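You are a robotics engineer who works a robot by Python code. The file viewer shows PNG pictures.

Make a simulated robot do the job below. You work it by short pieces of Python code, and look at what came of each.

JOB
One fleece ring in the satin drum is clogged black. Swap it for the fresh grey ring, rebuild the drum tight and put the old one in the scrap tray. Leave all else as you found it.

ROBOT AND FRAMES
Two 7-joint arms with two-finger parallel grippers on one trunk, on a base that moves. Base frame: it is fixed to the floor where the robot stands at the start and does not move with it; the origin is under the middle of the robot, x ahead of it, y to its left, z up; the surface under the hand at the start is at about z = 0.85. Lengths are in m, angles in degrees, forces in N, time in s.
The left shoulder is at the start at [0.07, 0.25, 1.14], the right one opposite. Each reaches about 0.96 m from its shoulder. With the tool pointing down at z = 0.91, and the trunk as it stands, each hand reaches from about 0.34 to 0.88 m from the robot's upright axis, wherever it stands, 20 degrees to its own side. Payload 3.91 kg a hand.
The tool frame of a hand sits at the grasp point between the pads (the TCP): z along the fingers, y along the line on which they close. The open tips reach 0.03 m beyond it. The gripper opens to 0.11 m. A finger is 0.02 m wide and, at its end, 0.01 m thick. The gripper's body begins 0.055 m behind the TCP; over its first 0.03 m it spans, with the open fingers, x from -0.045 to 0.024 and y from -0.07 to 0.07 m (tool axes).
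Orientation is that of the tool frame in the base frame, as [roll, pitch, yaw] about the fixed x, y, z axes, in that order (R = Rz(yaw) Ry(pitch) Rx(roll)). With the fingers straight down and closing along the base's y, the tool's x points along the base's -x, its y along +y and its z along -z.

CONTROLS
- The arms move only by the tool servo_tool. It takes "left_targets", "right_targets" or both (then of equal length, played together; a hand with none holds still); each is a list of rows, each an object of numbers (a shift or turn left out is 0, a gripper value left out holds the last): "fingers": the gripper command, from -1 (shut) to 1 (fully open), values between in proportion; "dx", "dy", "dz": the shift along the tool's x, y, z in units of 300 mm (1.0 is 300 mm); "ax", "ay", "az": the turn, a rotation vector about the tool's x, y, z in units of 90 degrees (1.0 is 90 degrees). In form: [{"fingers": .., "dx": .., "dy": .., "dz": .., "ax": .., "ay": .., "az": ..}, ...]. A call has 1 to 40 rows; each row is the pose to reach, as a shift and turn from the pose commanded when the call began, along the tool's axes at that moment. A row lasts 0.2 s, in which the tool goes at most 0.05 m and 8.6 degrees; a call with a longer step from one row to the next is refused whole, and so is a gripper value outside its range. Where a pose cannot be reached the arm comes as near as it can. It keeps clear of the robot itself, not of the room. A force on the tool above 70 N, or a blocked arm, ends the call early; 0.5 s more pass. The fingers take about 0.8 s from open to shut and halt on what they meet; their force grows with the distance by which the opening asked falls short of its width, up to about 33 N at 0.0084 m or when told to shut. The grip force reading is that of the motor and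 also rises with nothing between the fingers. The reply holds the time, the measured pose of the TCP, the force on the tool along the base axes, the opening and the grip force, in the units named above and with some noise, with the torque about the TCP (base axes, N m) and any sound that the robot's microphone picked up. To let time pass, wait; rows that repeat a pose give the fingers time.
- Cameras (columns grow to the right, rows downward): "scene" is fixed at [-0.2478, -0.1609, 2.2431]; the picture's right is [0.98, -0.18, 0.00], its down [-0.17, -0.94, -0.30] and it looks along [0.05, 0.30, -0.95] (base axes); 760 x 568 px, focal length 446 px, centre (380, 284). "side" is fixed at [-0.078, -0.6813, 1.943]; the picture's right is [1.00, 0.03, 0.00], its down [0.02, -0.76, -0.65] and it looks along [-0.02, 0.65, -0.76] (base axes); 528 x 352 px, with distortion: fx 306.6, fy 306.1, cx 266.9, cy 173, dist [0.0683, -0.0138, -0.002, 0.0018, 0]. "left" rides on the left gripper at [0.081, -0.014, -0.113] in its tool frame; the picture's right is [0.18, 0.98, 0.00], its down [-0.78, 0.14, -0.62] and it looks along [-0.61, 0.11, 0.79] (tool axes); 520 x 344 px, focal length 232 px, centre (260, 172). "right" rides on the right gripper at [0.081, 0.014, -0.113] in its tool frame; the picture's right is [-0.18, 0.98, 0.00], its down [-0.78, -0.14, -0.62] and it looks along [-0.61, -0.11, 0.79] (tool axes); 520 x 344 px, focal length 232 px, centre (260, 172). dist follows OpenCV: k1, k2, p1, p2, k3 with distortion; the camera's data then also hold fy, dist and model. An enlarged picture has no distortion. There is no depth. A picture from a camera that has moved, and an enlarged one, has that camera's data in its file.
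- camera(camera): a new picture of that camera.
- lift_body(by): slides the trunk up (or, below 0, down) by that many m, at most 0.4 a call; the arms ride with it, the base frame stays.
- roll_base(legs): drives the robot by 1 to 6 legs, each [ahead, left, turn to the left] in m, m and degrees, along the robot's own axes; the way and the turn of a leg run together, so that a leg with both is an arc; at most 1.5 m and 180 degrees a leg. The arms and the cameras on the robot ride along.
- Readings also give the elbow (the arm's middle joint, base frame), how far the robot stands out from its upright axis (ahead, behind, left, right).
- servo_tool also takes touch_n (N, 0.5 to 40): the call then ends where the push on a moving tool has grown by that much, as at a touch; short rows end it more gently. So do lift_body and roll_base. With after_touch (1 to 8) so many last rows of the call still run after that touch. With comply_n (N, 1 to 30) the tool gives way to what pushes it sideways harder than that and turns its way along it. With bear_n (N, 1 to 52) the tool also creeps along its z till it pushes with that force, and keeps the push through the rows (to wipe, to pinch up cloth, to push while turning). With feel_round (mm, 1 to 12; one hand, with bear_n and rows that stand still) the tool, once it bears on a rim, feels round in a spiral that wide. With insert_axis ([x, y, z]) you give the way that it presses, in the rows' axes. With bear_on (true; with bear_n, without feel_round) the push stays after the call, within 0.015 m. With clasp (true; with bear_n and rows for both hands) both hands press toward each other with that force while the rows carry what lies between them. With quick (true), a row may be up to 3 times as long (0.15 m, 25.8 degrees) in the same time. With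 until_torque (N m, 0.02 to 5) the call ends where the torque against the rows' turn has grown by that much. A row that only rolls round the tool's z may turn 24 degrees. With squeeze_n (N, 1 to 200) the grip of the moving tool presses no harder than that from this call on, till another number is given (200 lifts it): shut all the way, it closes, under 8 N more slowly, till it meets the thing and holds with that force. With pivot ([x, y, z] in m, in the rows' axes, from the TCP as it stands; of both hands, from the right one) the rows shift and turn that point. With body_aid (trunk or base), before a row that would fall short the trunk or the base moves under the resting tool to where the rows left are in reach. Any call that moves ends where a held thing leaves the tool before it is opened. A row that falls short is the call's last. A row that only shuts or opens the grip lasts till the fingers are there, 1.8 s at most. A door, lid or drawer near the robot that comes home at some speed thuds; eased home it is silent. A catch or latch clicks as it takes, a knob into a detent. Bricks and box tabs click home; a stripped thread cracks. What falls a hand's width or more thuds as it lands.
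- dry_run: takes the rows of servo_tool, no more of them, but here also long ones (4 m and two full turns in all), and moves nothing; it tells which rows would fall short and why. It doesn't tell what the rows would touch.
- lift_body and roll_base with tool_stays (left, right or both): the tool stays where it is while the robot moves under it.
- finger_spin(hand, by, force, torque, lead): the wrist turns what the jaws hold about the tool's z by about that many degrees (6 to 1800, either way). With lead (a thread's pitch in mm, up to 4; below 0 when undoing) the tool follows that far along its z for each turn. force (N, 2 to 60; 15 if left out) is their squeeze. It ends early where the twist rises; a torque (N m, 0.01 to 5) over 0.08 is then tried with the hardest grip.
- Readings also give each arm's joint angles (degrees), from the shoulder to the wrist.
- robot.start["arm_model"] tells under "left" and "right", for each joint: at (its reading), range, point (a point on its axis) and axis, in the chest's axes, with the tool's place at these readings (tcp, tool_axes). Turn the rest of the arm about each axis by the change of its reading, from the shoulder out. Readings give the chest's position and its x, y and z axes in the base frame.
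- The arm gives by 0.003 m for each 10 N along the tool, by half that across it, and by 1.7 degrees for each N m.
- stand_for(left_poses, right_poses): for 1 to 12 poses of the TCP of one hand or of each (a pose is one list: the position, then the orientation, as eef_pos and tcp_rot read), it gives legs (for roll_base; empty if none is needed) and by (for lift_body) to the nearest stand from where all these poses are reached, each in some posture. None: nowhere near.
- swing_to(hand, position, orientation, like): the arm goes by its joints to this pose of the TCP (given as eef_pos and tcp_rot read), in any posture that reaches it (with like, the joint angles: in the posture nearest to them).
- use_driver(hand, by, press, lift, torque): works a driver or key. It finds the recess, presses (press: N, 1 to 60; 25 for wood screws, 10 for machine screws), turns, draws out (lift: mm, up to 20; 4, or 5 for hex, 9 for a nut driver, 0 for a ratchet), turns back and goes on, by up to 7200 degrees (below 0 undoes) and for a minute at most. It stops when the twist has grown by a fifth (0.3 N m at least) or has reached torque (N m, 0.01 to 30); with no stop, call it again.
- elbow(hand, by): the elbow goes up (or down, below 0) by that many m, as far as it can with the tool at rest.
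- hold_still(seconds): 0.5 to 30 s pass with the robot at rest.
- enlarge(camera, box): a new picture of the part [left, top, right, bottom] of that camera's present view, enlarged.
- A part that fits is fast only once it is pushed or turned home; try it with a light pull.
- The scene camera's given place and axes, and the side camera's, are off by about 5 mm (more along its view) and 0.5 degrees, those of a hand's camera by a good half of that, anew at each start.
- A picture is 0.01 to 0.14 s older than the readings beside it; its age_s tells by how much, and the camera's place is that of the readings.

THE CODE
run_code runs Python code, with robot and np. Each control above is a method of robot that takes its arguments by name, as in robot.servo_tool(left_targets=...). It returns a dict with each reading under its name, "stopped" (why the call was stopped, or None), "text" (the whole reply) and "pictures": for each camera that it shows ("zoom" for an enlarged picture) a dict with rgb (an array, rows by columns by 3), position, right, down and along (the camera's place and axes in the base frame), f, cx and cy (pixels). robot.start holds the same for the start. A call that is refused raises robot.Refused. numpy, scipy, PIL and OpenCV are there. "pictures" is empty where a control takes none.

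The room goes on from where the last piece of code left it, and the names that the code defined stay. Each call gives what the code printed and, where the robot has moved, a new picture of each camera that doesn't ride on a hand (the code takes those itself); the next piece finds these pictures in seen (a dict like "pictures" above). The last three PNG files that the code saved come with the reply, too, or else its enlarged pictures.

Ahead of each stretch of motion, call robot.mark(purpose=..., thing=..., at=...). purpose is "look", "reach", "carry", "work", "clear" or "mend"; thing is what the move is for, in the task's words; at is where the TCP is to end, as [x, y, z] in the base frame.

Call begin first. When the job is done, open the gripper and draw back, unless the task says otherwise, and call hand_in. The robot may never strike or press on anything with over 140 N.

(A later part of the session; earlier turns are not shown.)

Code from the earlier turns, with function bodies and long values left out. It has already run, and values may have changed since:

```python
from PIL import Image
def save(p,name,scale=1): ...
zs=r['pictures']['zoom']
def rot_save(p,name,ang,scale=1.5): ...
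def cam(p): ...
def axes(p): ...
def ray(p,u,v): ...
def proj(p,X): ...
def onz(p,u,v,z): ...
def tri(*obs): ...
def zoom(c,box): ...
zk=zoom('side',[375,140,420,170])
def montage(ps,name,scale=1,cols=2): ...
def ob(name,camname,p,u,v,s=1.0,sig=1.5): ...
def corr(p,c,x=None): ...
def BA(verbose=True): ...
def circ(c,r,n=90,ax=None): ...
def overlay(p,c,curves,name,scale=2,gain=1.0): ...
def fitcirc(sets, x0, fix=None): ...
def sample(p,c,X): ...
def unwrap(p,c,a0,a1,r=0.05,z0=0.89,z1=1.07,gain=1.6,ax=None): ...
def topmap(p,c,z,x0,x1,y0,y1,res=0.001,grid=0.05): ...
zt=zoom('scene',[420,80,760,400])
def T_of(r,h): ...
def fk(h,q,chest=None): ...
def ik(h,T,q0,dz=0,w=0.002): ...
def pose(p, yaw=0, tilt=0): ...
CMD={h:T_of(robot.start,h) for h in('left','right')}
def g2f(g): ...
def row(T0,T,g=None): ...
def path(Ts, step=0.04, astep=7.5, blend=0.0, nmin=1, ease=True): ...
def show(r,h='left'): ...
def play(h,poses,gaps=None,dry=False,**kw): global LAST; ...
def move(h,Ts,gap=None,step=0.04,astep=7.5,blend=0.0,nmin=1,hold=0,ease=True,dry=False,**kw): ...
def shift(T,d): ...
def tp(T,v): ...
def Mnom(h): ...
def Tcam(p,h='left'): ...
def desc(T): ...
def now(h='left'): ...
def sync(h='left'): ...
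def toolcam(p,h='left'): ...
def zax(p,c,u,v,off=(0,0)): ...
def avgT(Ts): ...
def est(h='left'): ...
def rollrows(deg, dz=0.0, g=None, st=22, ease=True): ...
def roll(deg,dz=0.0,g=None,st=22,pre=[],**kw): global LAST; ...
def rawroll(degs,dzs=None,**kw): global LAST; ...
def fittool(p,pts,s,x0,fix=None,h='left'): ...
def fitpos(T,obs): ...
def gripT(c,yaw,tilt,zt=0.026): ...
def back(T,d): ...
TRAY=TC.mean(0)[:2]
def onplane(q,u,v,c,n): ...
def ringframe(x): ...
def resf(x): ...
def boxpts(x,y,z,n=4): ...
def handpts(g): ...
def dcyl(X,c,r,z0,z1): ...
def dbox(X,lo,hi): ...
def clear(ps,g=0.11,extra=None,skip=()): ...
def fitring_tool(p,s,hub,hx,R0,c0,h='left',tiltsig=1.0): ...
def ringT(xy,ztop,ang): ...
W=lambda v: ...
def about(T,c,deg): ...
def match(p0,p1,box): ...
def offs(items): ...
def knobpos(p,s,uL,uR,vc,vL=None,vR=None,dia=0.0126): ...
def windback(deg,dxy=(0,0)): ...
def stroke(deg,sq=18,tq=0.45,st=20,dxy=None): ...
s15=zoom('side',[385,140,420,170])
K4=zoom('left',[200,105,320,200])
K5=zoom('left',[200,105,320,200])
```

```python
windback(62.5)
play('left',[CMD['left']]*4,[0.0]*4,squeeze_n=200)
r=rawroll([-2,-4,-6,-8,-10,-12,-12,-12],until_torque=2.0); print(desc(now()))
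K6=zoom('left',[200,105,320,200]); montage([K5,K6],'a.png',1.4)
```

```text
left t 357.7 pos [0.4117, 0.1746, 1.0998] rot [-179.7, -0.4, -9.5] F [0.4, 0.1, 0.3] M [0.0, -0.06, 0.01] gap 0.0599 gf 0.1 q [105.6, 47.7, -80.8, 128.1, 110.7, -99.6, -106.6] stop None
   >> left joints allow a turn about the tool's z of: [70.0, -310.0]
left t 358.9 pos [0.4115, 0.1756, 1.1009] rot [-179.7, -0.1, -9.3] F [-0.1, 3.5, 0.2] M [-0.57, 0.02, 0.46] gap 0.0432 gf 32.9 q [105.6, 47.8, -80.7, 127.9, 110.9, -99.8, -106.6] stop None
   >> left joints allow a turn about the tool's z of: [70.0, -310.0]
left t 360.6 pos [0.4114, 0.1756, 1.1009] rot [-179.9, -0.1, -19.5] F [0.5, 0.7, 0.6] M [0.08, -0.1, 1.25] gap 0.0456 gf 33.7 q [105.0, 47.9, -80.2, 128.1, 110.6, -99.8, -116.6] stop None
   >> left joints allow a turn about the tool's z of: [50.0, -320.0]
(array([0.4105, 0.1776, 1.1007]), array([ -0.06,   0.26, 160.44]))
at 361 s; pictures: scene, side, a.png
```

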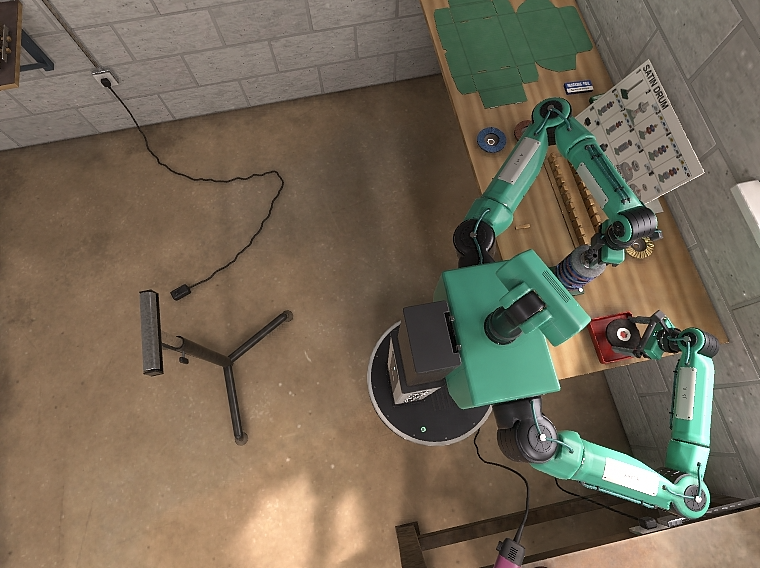

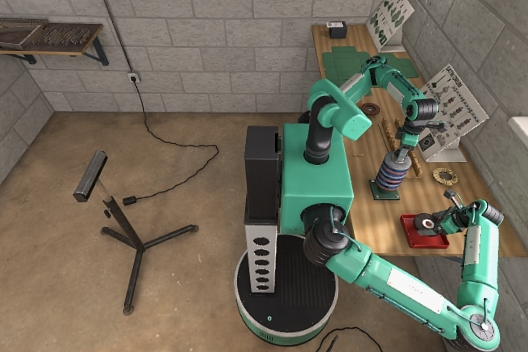

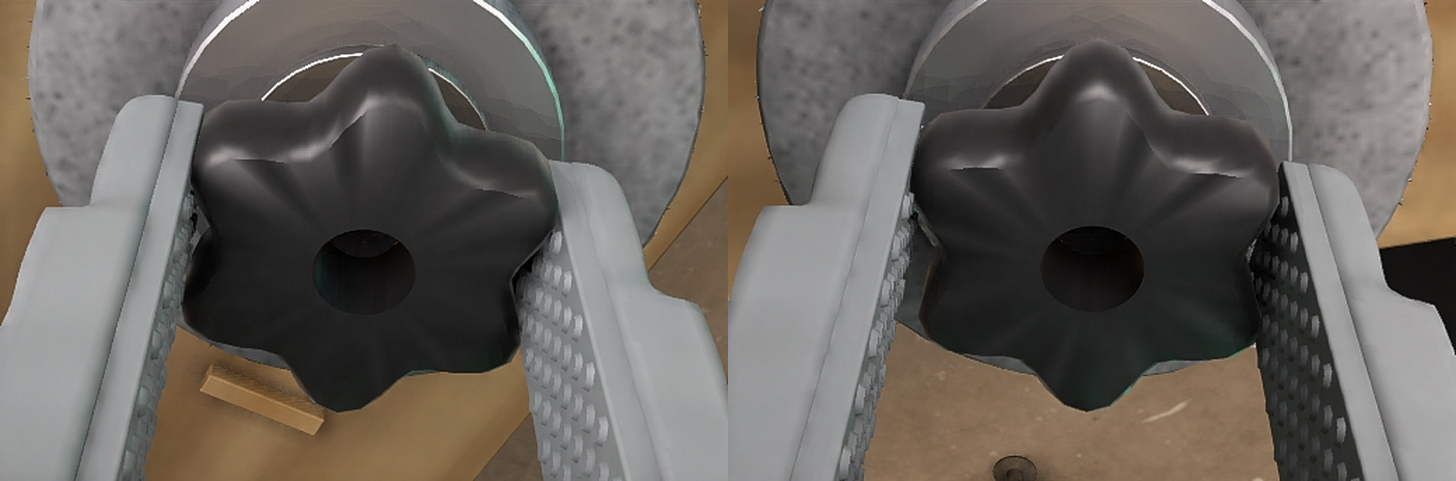

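```python
robot.mark(purpose='clear',thing='star knob',at=[0.425,0.34,1.19])
CMD['left']=avgT([est(),CMD['left']]); T0=CMD['left'].copy()
r=play('left',[T0]*2,[0.066,0.075])
Ts=[shift(T0,[0,0,0.05]),shift(T0,[0.014,0.165,0.075])]
ps=path([T0]+Ts,blend=0.5,step=0.03); play('left',ps,dry=True)
r=play('left',ps,[0.075]+[0.11]*(len(ps)-1))
zk2=zoom('side',[375,140,420,170]); montage([zk,zk2],'a.png',1.5)
zs3=zoom('side',[365,140,425,200]); zc3=zoom('scene',[545,230,625,290])
Image.fromarray(np.hstack([unwrap(zs3,'side',-160,-80,z0=0.90),unwrap(zc3,'scene',-180,-100,z0=0.90),unwrap(zs,'side',-160,-80,z0=0.90)])).save('b.png')
Rt=zoom('right',[100,40,420,252]); tr_c=zoom('scene',[575,300,675,375]); montage([Rt,tr_c],'c.png',1)
```

```text
left t 361.6 pos [0.4116, 0.1769, 1.099] rot [-180.0, -0.8, -21.6] F [0.5, 0.1, 0.1] M [0.0, 0.0, -0.01] gap 0.0753 gf 0.0 q [104.7, 48.1, -79.9, 128.3, 110.2, -99.7, -118.7] stop None
   >> left joints allow a turn about the tool's z of: [50.0, -320.0]
every row is in reach
left t 364.6 pos [0.4235, 0.3407, 1.1758] rot [179.9, -0.7, -21.6] F [-0.1, 0.4, 0.0] M [-0.01, 0.02, 0.01] gap 0.1101 gf 0.1 q [112.1, 68.3, -78.0, 119.9, 114.2, -112.7, -144.2] stop None
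   >> left joints allow a turn about the tool's z of: [20.0, -320.0]
at 365 s; pictures: scene, side, a.png, b.png, c.png
```

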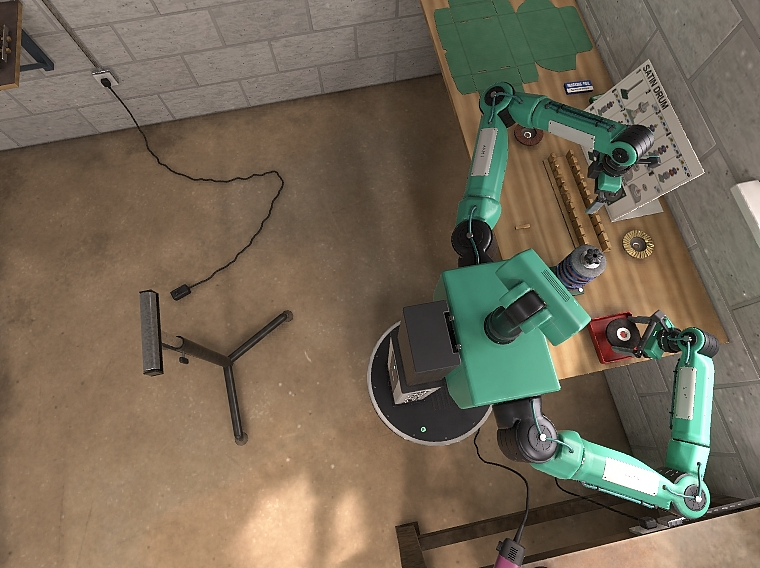

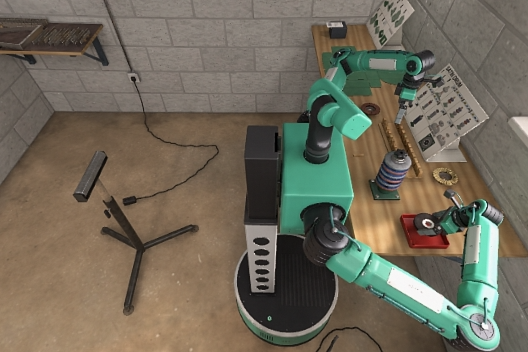

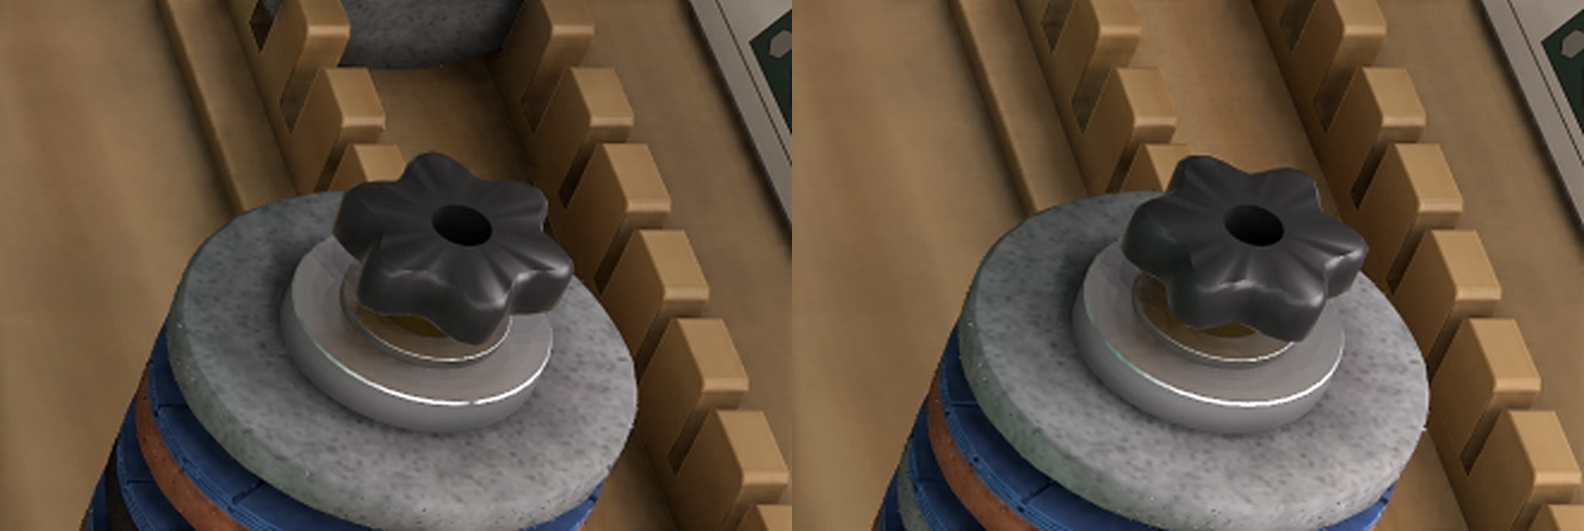

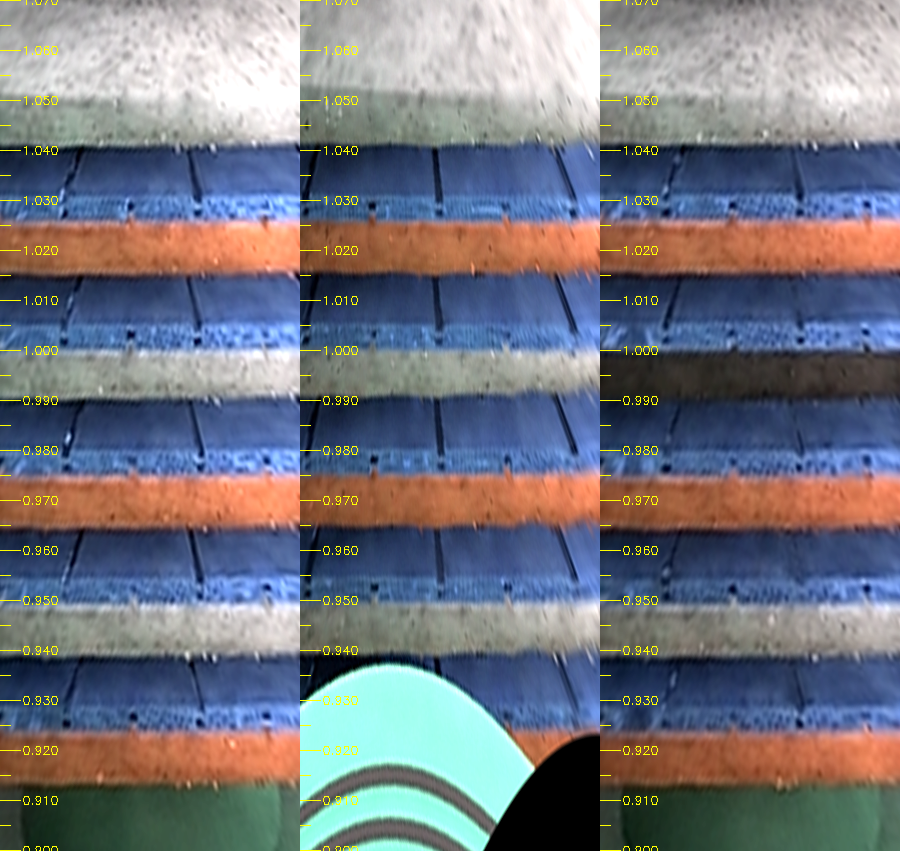

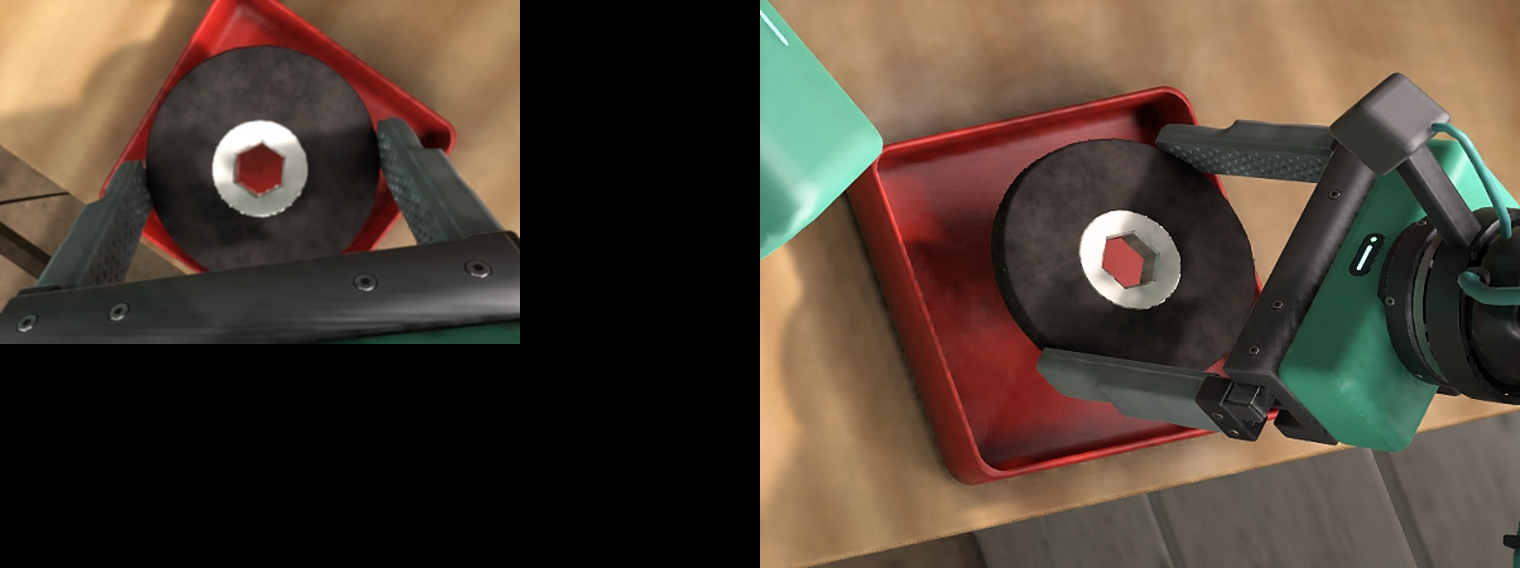

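```python
qt=corr(tr_c,'scene')
print(np.array([onz(qt,u-760,v,0.8805) for u,v in[(884,180),(980,450),(900,153),(1160,97),(1005,470),(1220,430),(1200,125)]]))
print('ring',onz(qt,1131-760,259,0.92),desc(est('right')),desc(CMD['right']))
CMD['right']=avgT([est('right'),CMD['right']])
TP=gripT([TRAY[0]-0.005,TRAY[1]+0.005,0.915],-45,30)
robot.mark(purpose='carry',thing='clogged black ring: into the scrap tray',at=[float(x) for x in shift(TP,[0,0,-0.054])[:3,3]])
ps=[shift(avgT([CMD['right'],TP]),[0,0,-0.004])]+[shift(TP,[0,0,-z]) for z in list(np.arange(0.009,0.0471,0.005))+[0.047,0.050,0.052,0.054,0.056,0.058,0.060]]
r=play('right',ps,touch_n=2.5)
Rt=zoom('right',[100,40,420,252]); tr_c=zoom('scene',[575,300,675,375]); montage([Rt,tr_c],'a.png',1); save(zoom('side',[395,200,465,255]),'b.png',2)
```

```text
[[ 0.4449  0.0214  0.8805]
 [ 0.4475 -0.0915  0.8805]
 [ 0.455   0.0311  0.8805]
 [ 0.5684  0.0345  0.8805]
 [ 0.4547 -0.1009  0.8805]
 [ 0.5449 -0.1011  0.8805]
 [ 0.5805  0.0202  0.8805]]
ring [ 0.5108 -0.0319  0.92  ] (array([ 0.5189, -0.042 ,  0.9381]), array([  0.09,  29.79, -44.8 ])) (array([ 0.5214, -0.042 ,  0.9375]), array([ -0.,  30., -45.]))
right t 368.0 pos [0.5145, -0.0373, 0.8855] rot [-180.0, -29.7, 135.1] F [0.3, -1.4, -0.4] M [-0.04, 0.0, 0.01] gap 0.0992 gf 18.1 q [73.4, 30.4, -81.9, 97.8, -76.5, 80.8, -70.9] stop stopped in row 14 (right hand): the force on the tool changed by as much as was asked; the commanded pose now lies on the row's line, as far along as the tool got
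   >> right joints allow a turn about the tool's z of: [280.0, -100.0] | stopped in row 14 (right hand): the force on the tool changed by as much as was asked; the commanded pose now lies on the row's line, as far along as the tool got
at 368 s; pictures: scene, side, a.png, b.png
```

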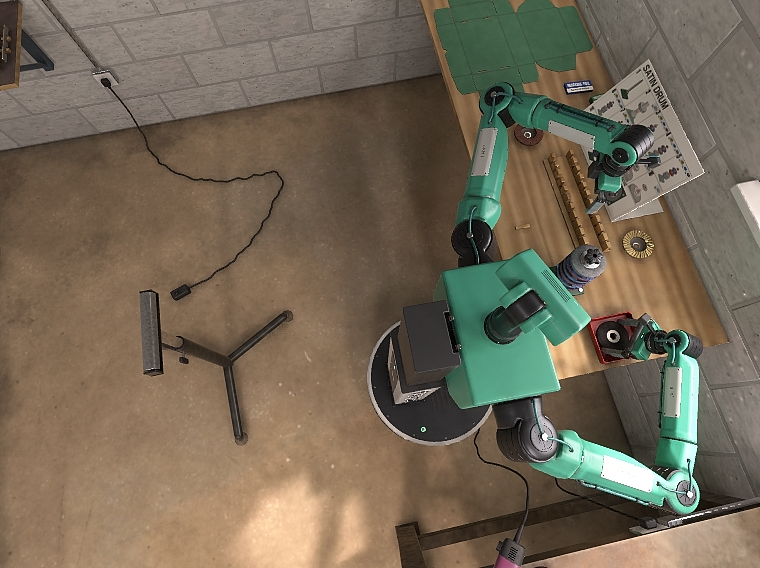

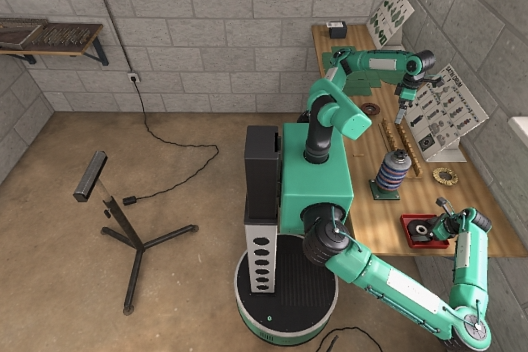

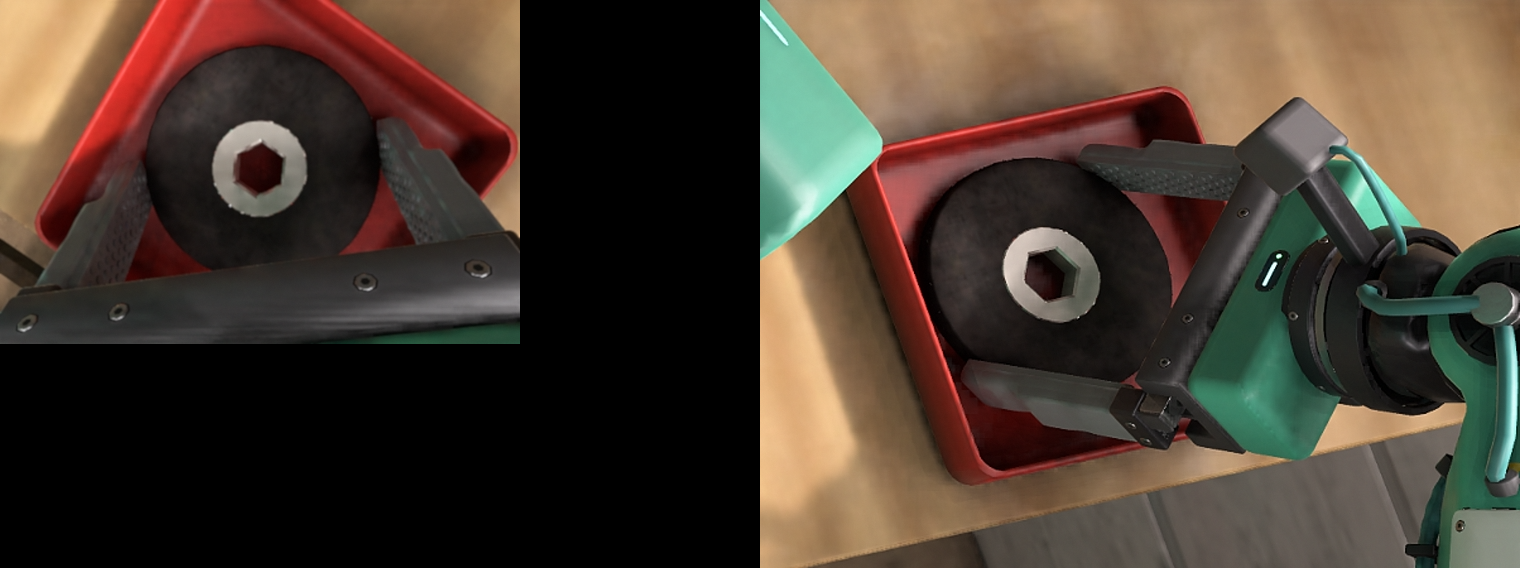

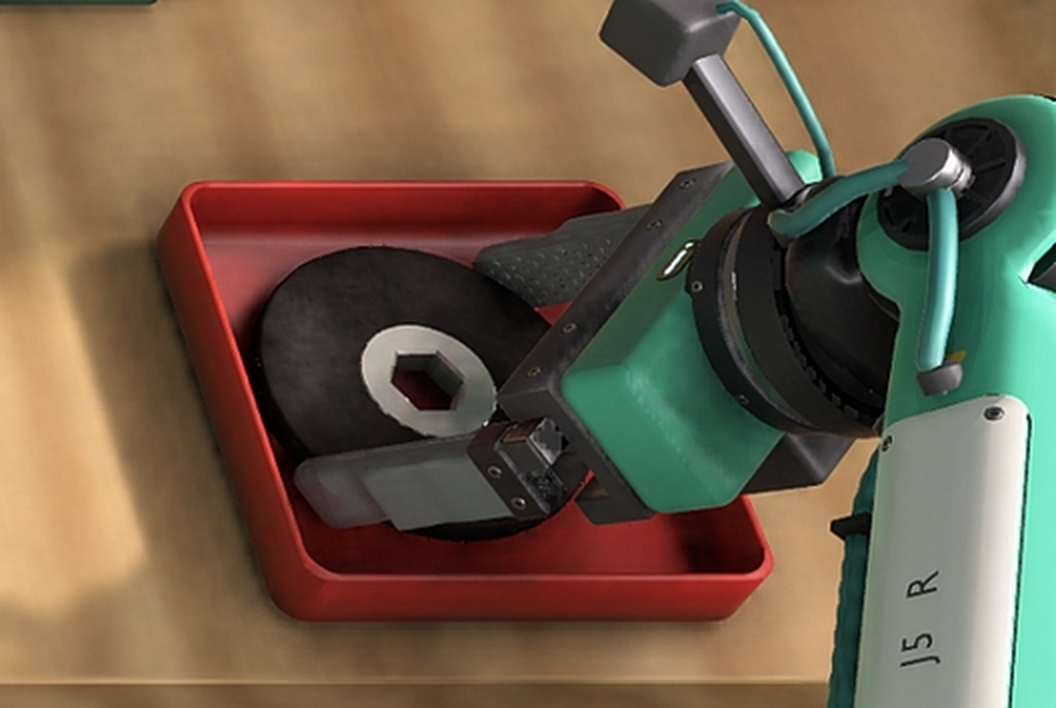

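```python
CMD['right']=est('right'); T0=shift(CMD['right'],[0,0,0.001])
robot.mark(purpose='clear',thing='clogged black ring in the scrap tray',at=[0.55,-0.07,1.05])
r=play('right',[T0]*3,[0.0,0.107,0.107])
Ts=[shift(T0,[0,0,0.06]),shift(T0,[0.035,-0.033,0.165])]
ps=[shift(T0,[0,0,0.006])]+path([shift(T0,[0,0,0.006])]+Ts,blend=0.5,step=0.03)
r=play('right',ps,[0.107]*4+[0.11]*(len(ps)-4))
e1=zoom('scene',[470,110,680,370]); save(e1,'a.png',1.6)
e2=zoom('side',[345,110,475,255]); save(e2,'b.png',3)
zt2=zoom('scene',[420,80,760,400]); montage([zt,zt2],'c.png',1)
```

```text
right t 368.8 pos [0.516, -0.0364, 0.8868] rot [-179.9, -29.7, 135.1] F [0.0, 0.0, -0.1] M [0.01, 0.01, 0.02] gap 0.1075 gf 0.1 q [73.5, 30.2, -81.9, 97.7, -76.4, 80.9, -70.7] stop None
   >> right joints allow a turn about the tool's z of: [280.0, -100.0]
right t 371.1 pos [0.5504, -0.0706, 1.0516] rot [-179.9, -29.7, 135.1] F [0.0, -0.6, -0.1] M [-0.01, 0.01, -0.03] gap 0.1099 gf 0.1 q [86.0, 31.5, -74.1, 93.3, -64.2, 94.5, -69.4] stop None
   >> right joints allow a turn about the tool's z of: [280.0, -100.0]
at 371 s; pictures: scene, side, a.png, b.png, c.png
```

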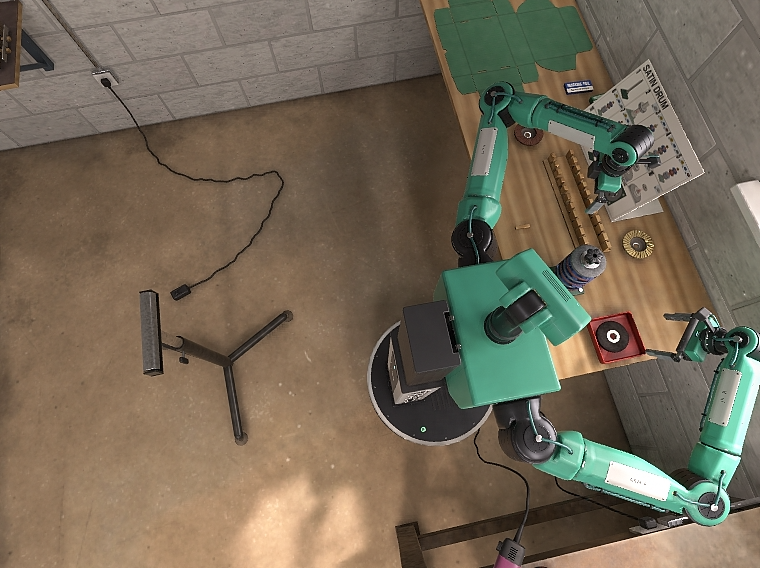

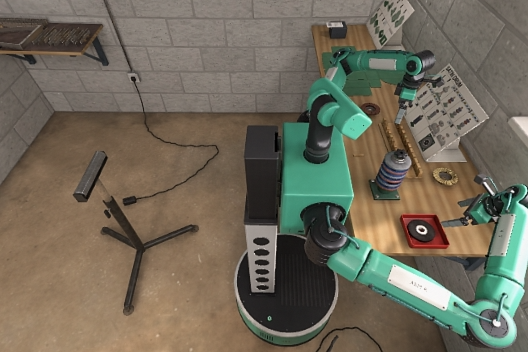

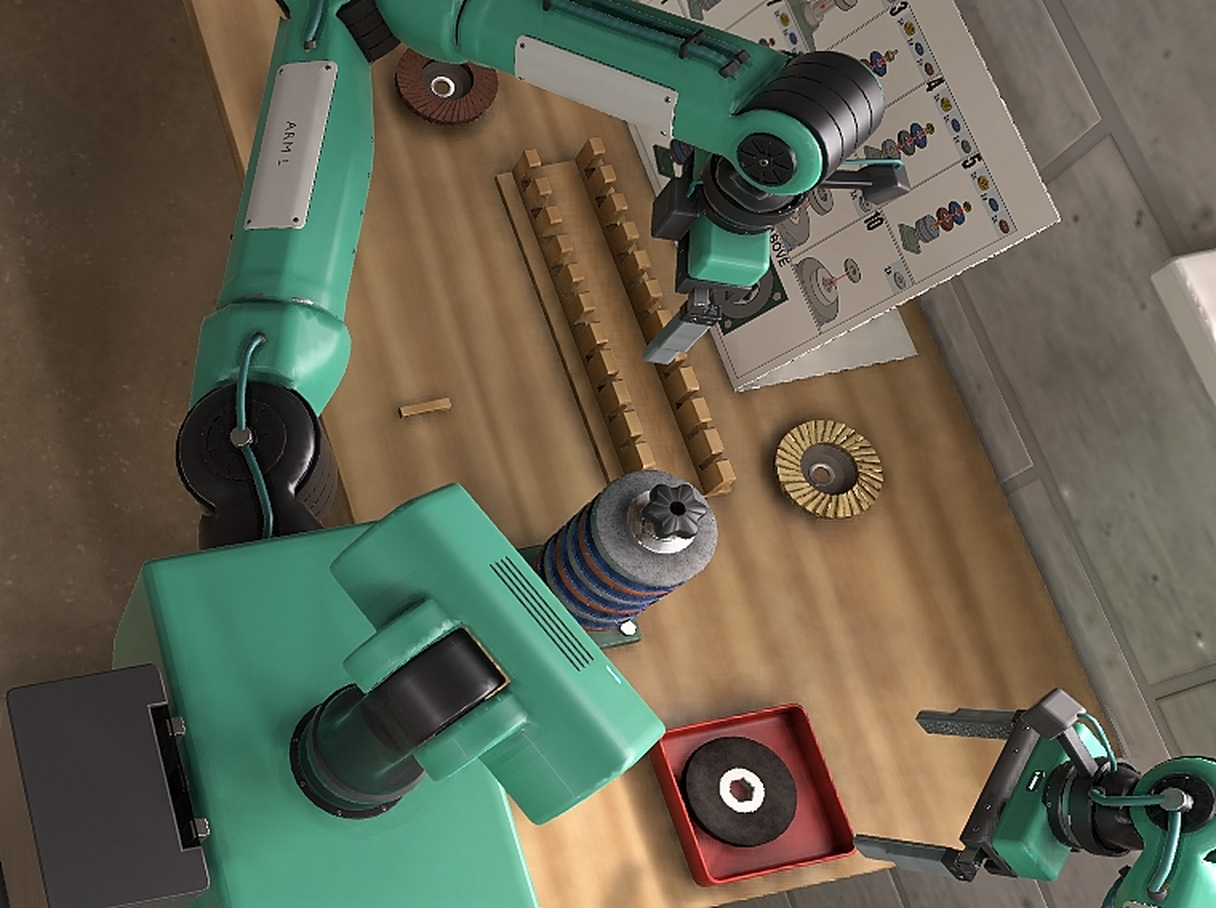

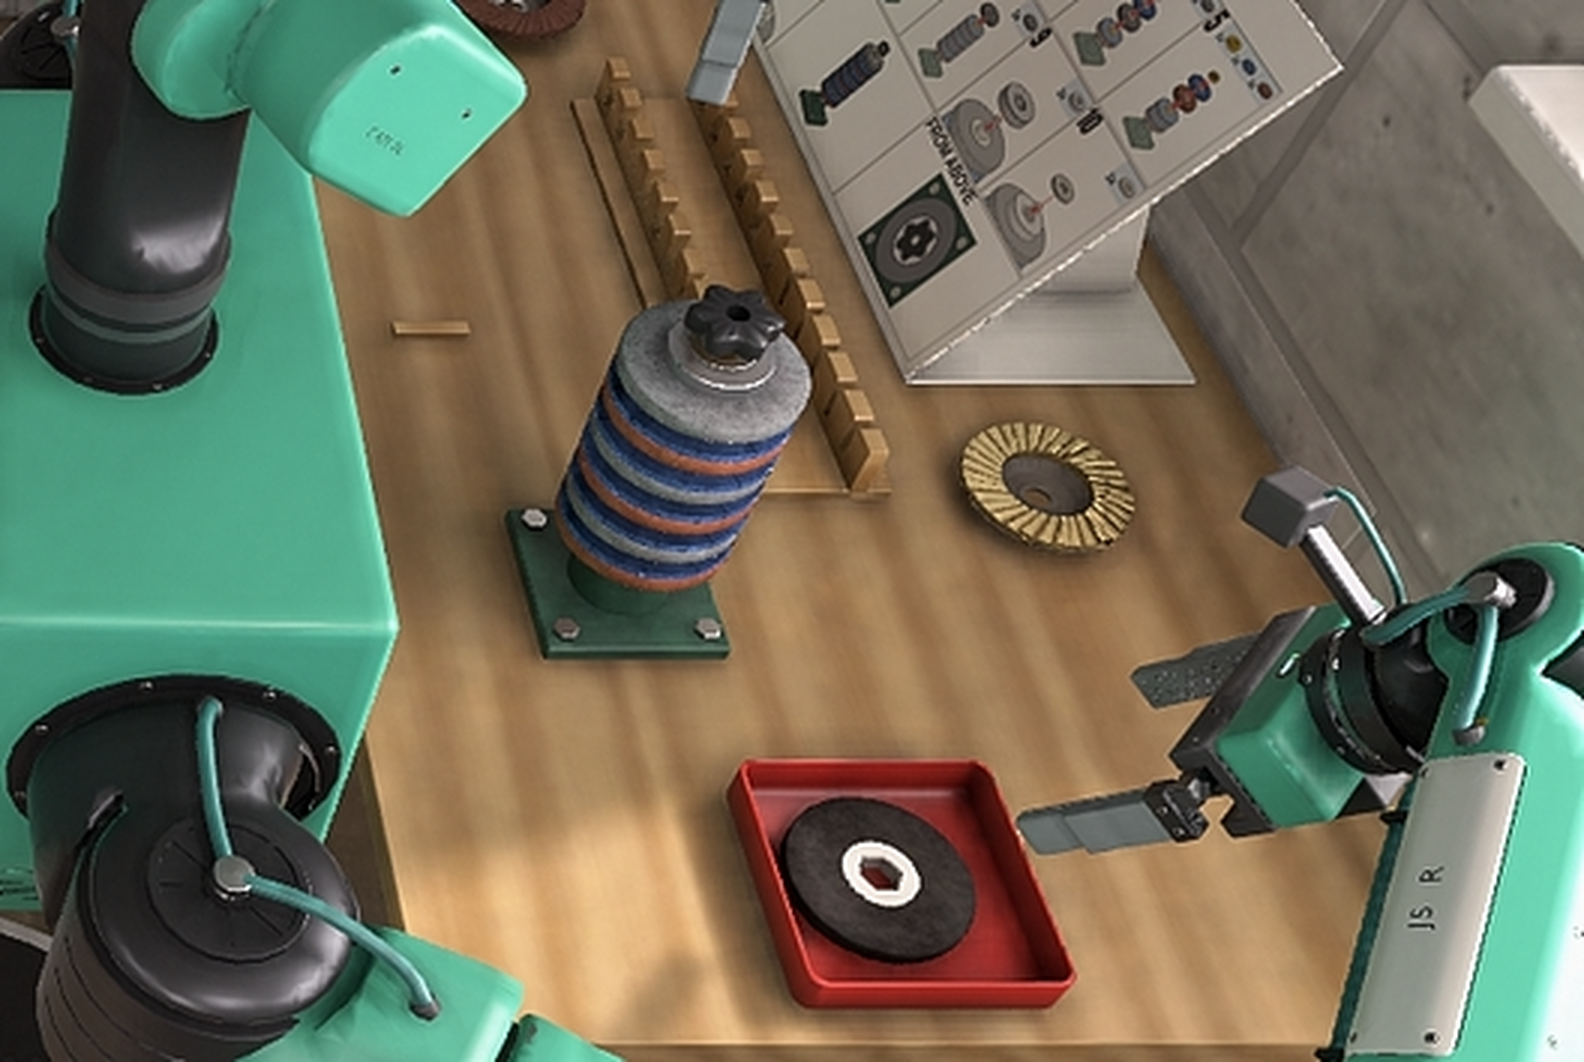

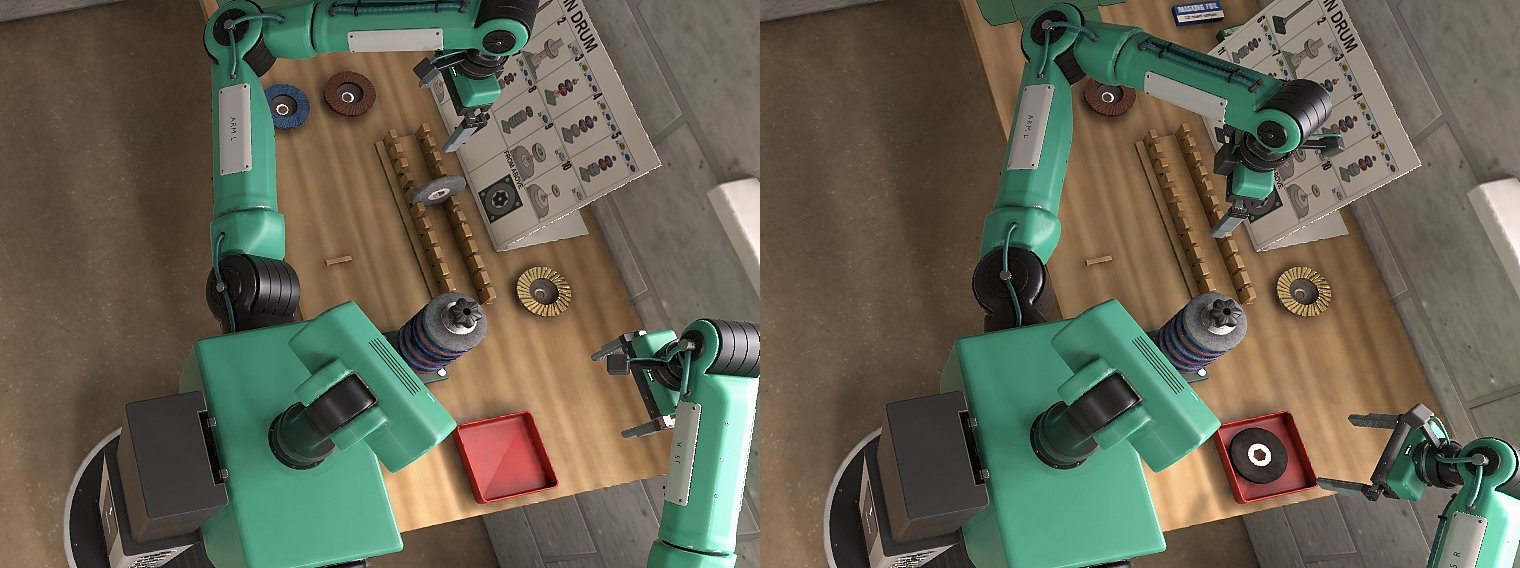

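Request:
hand_in()

```text
Handed in.
```

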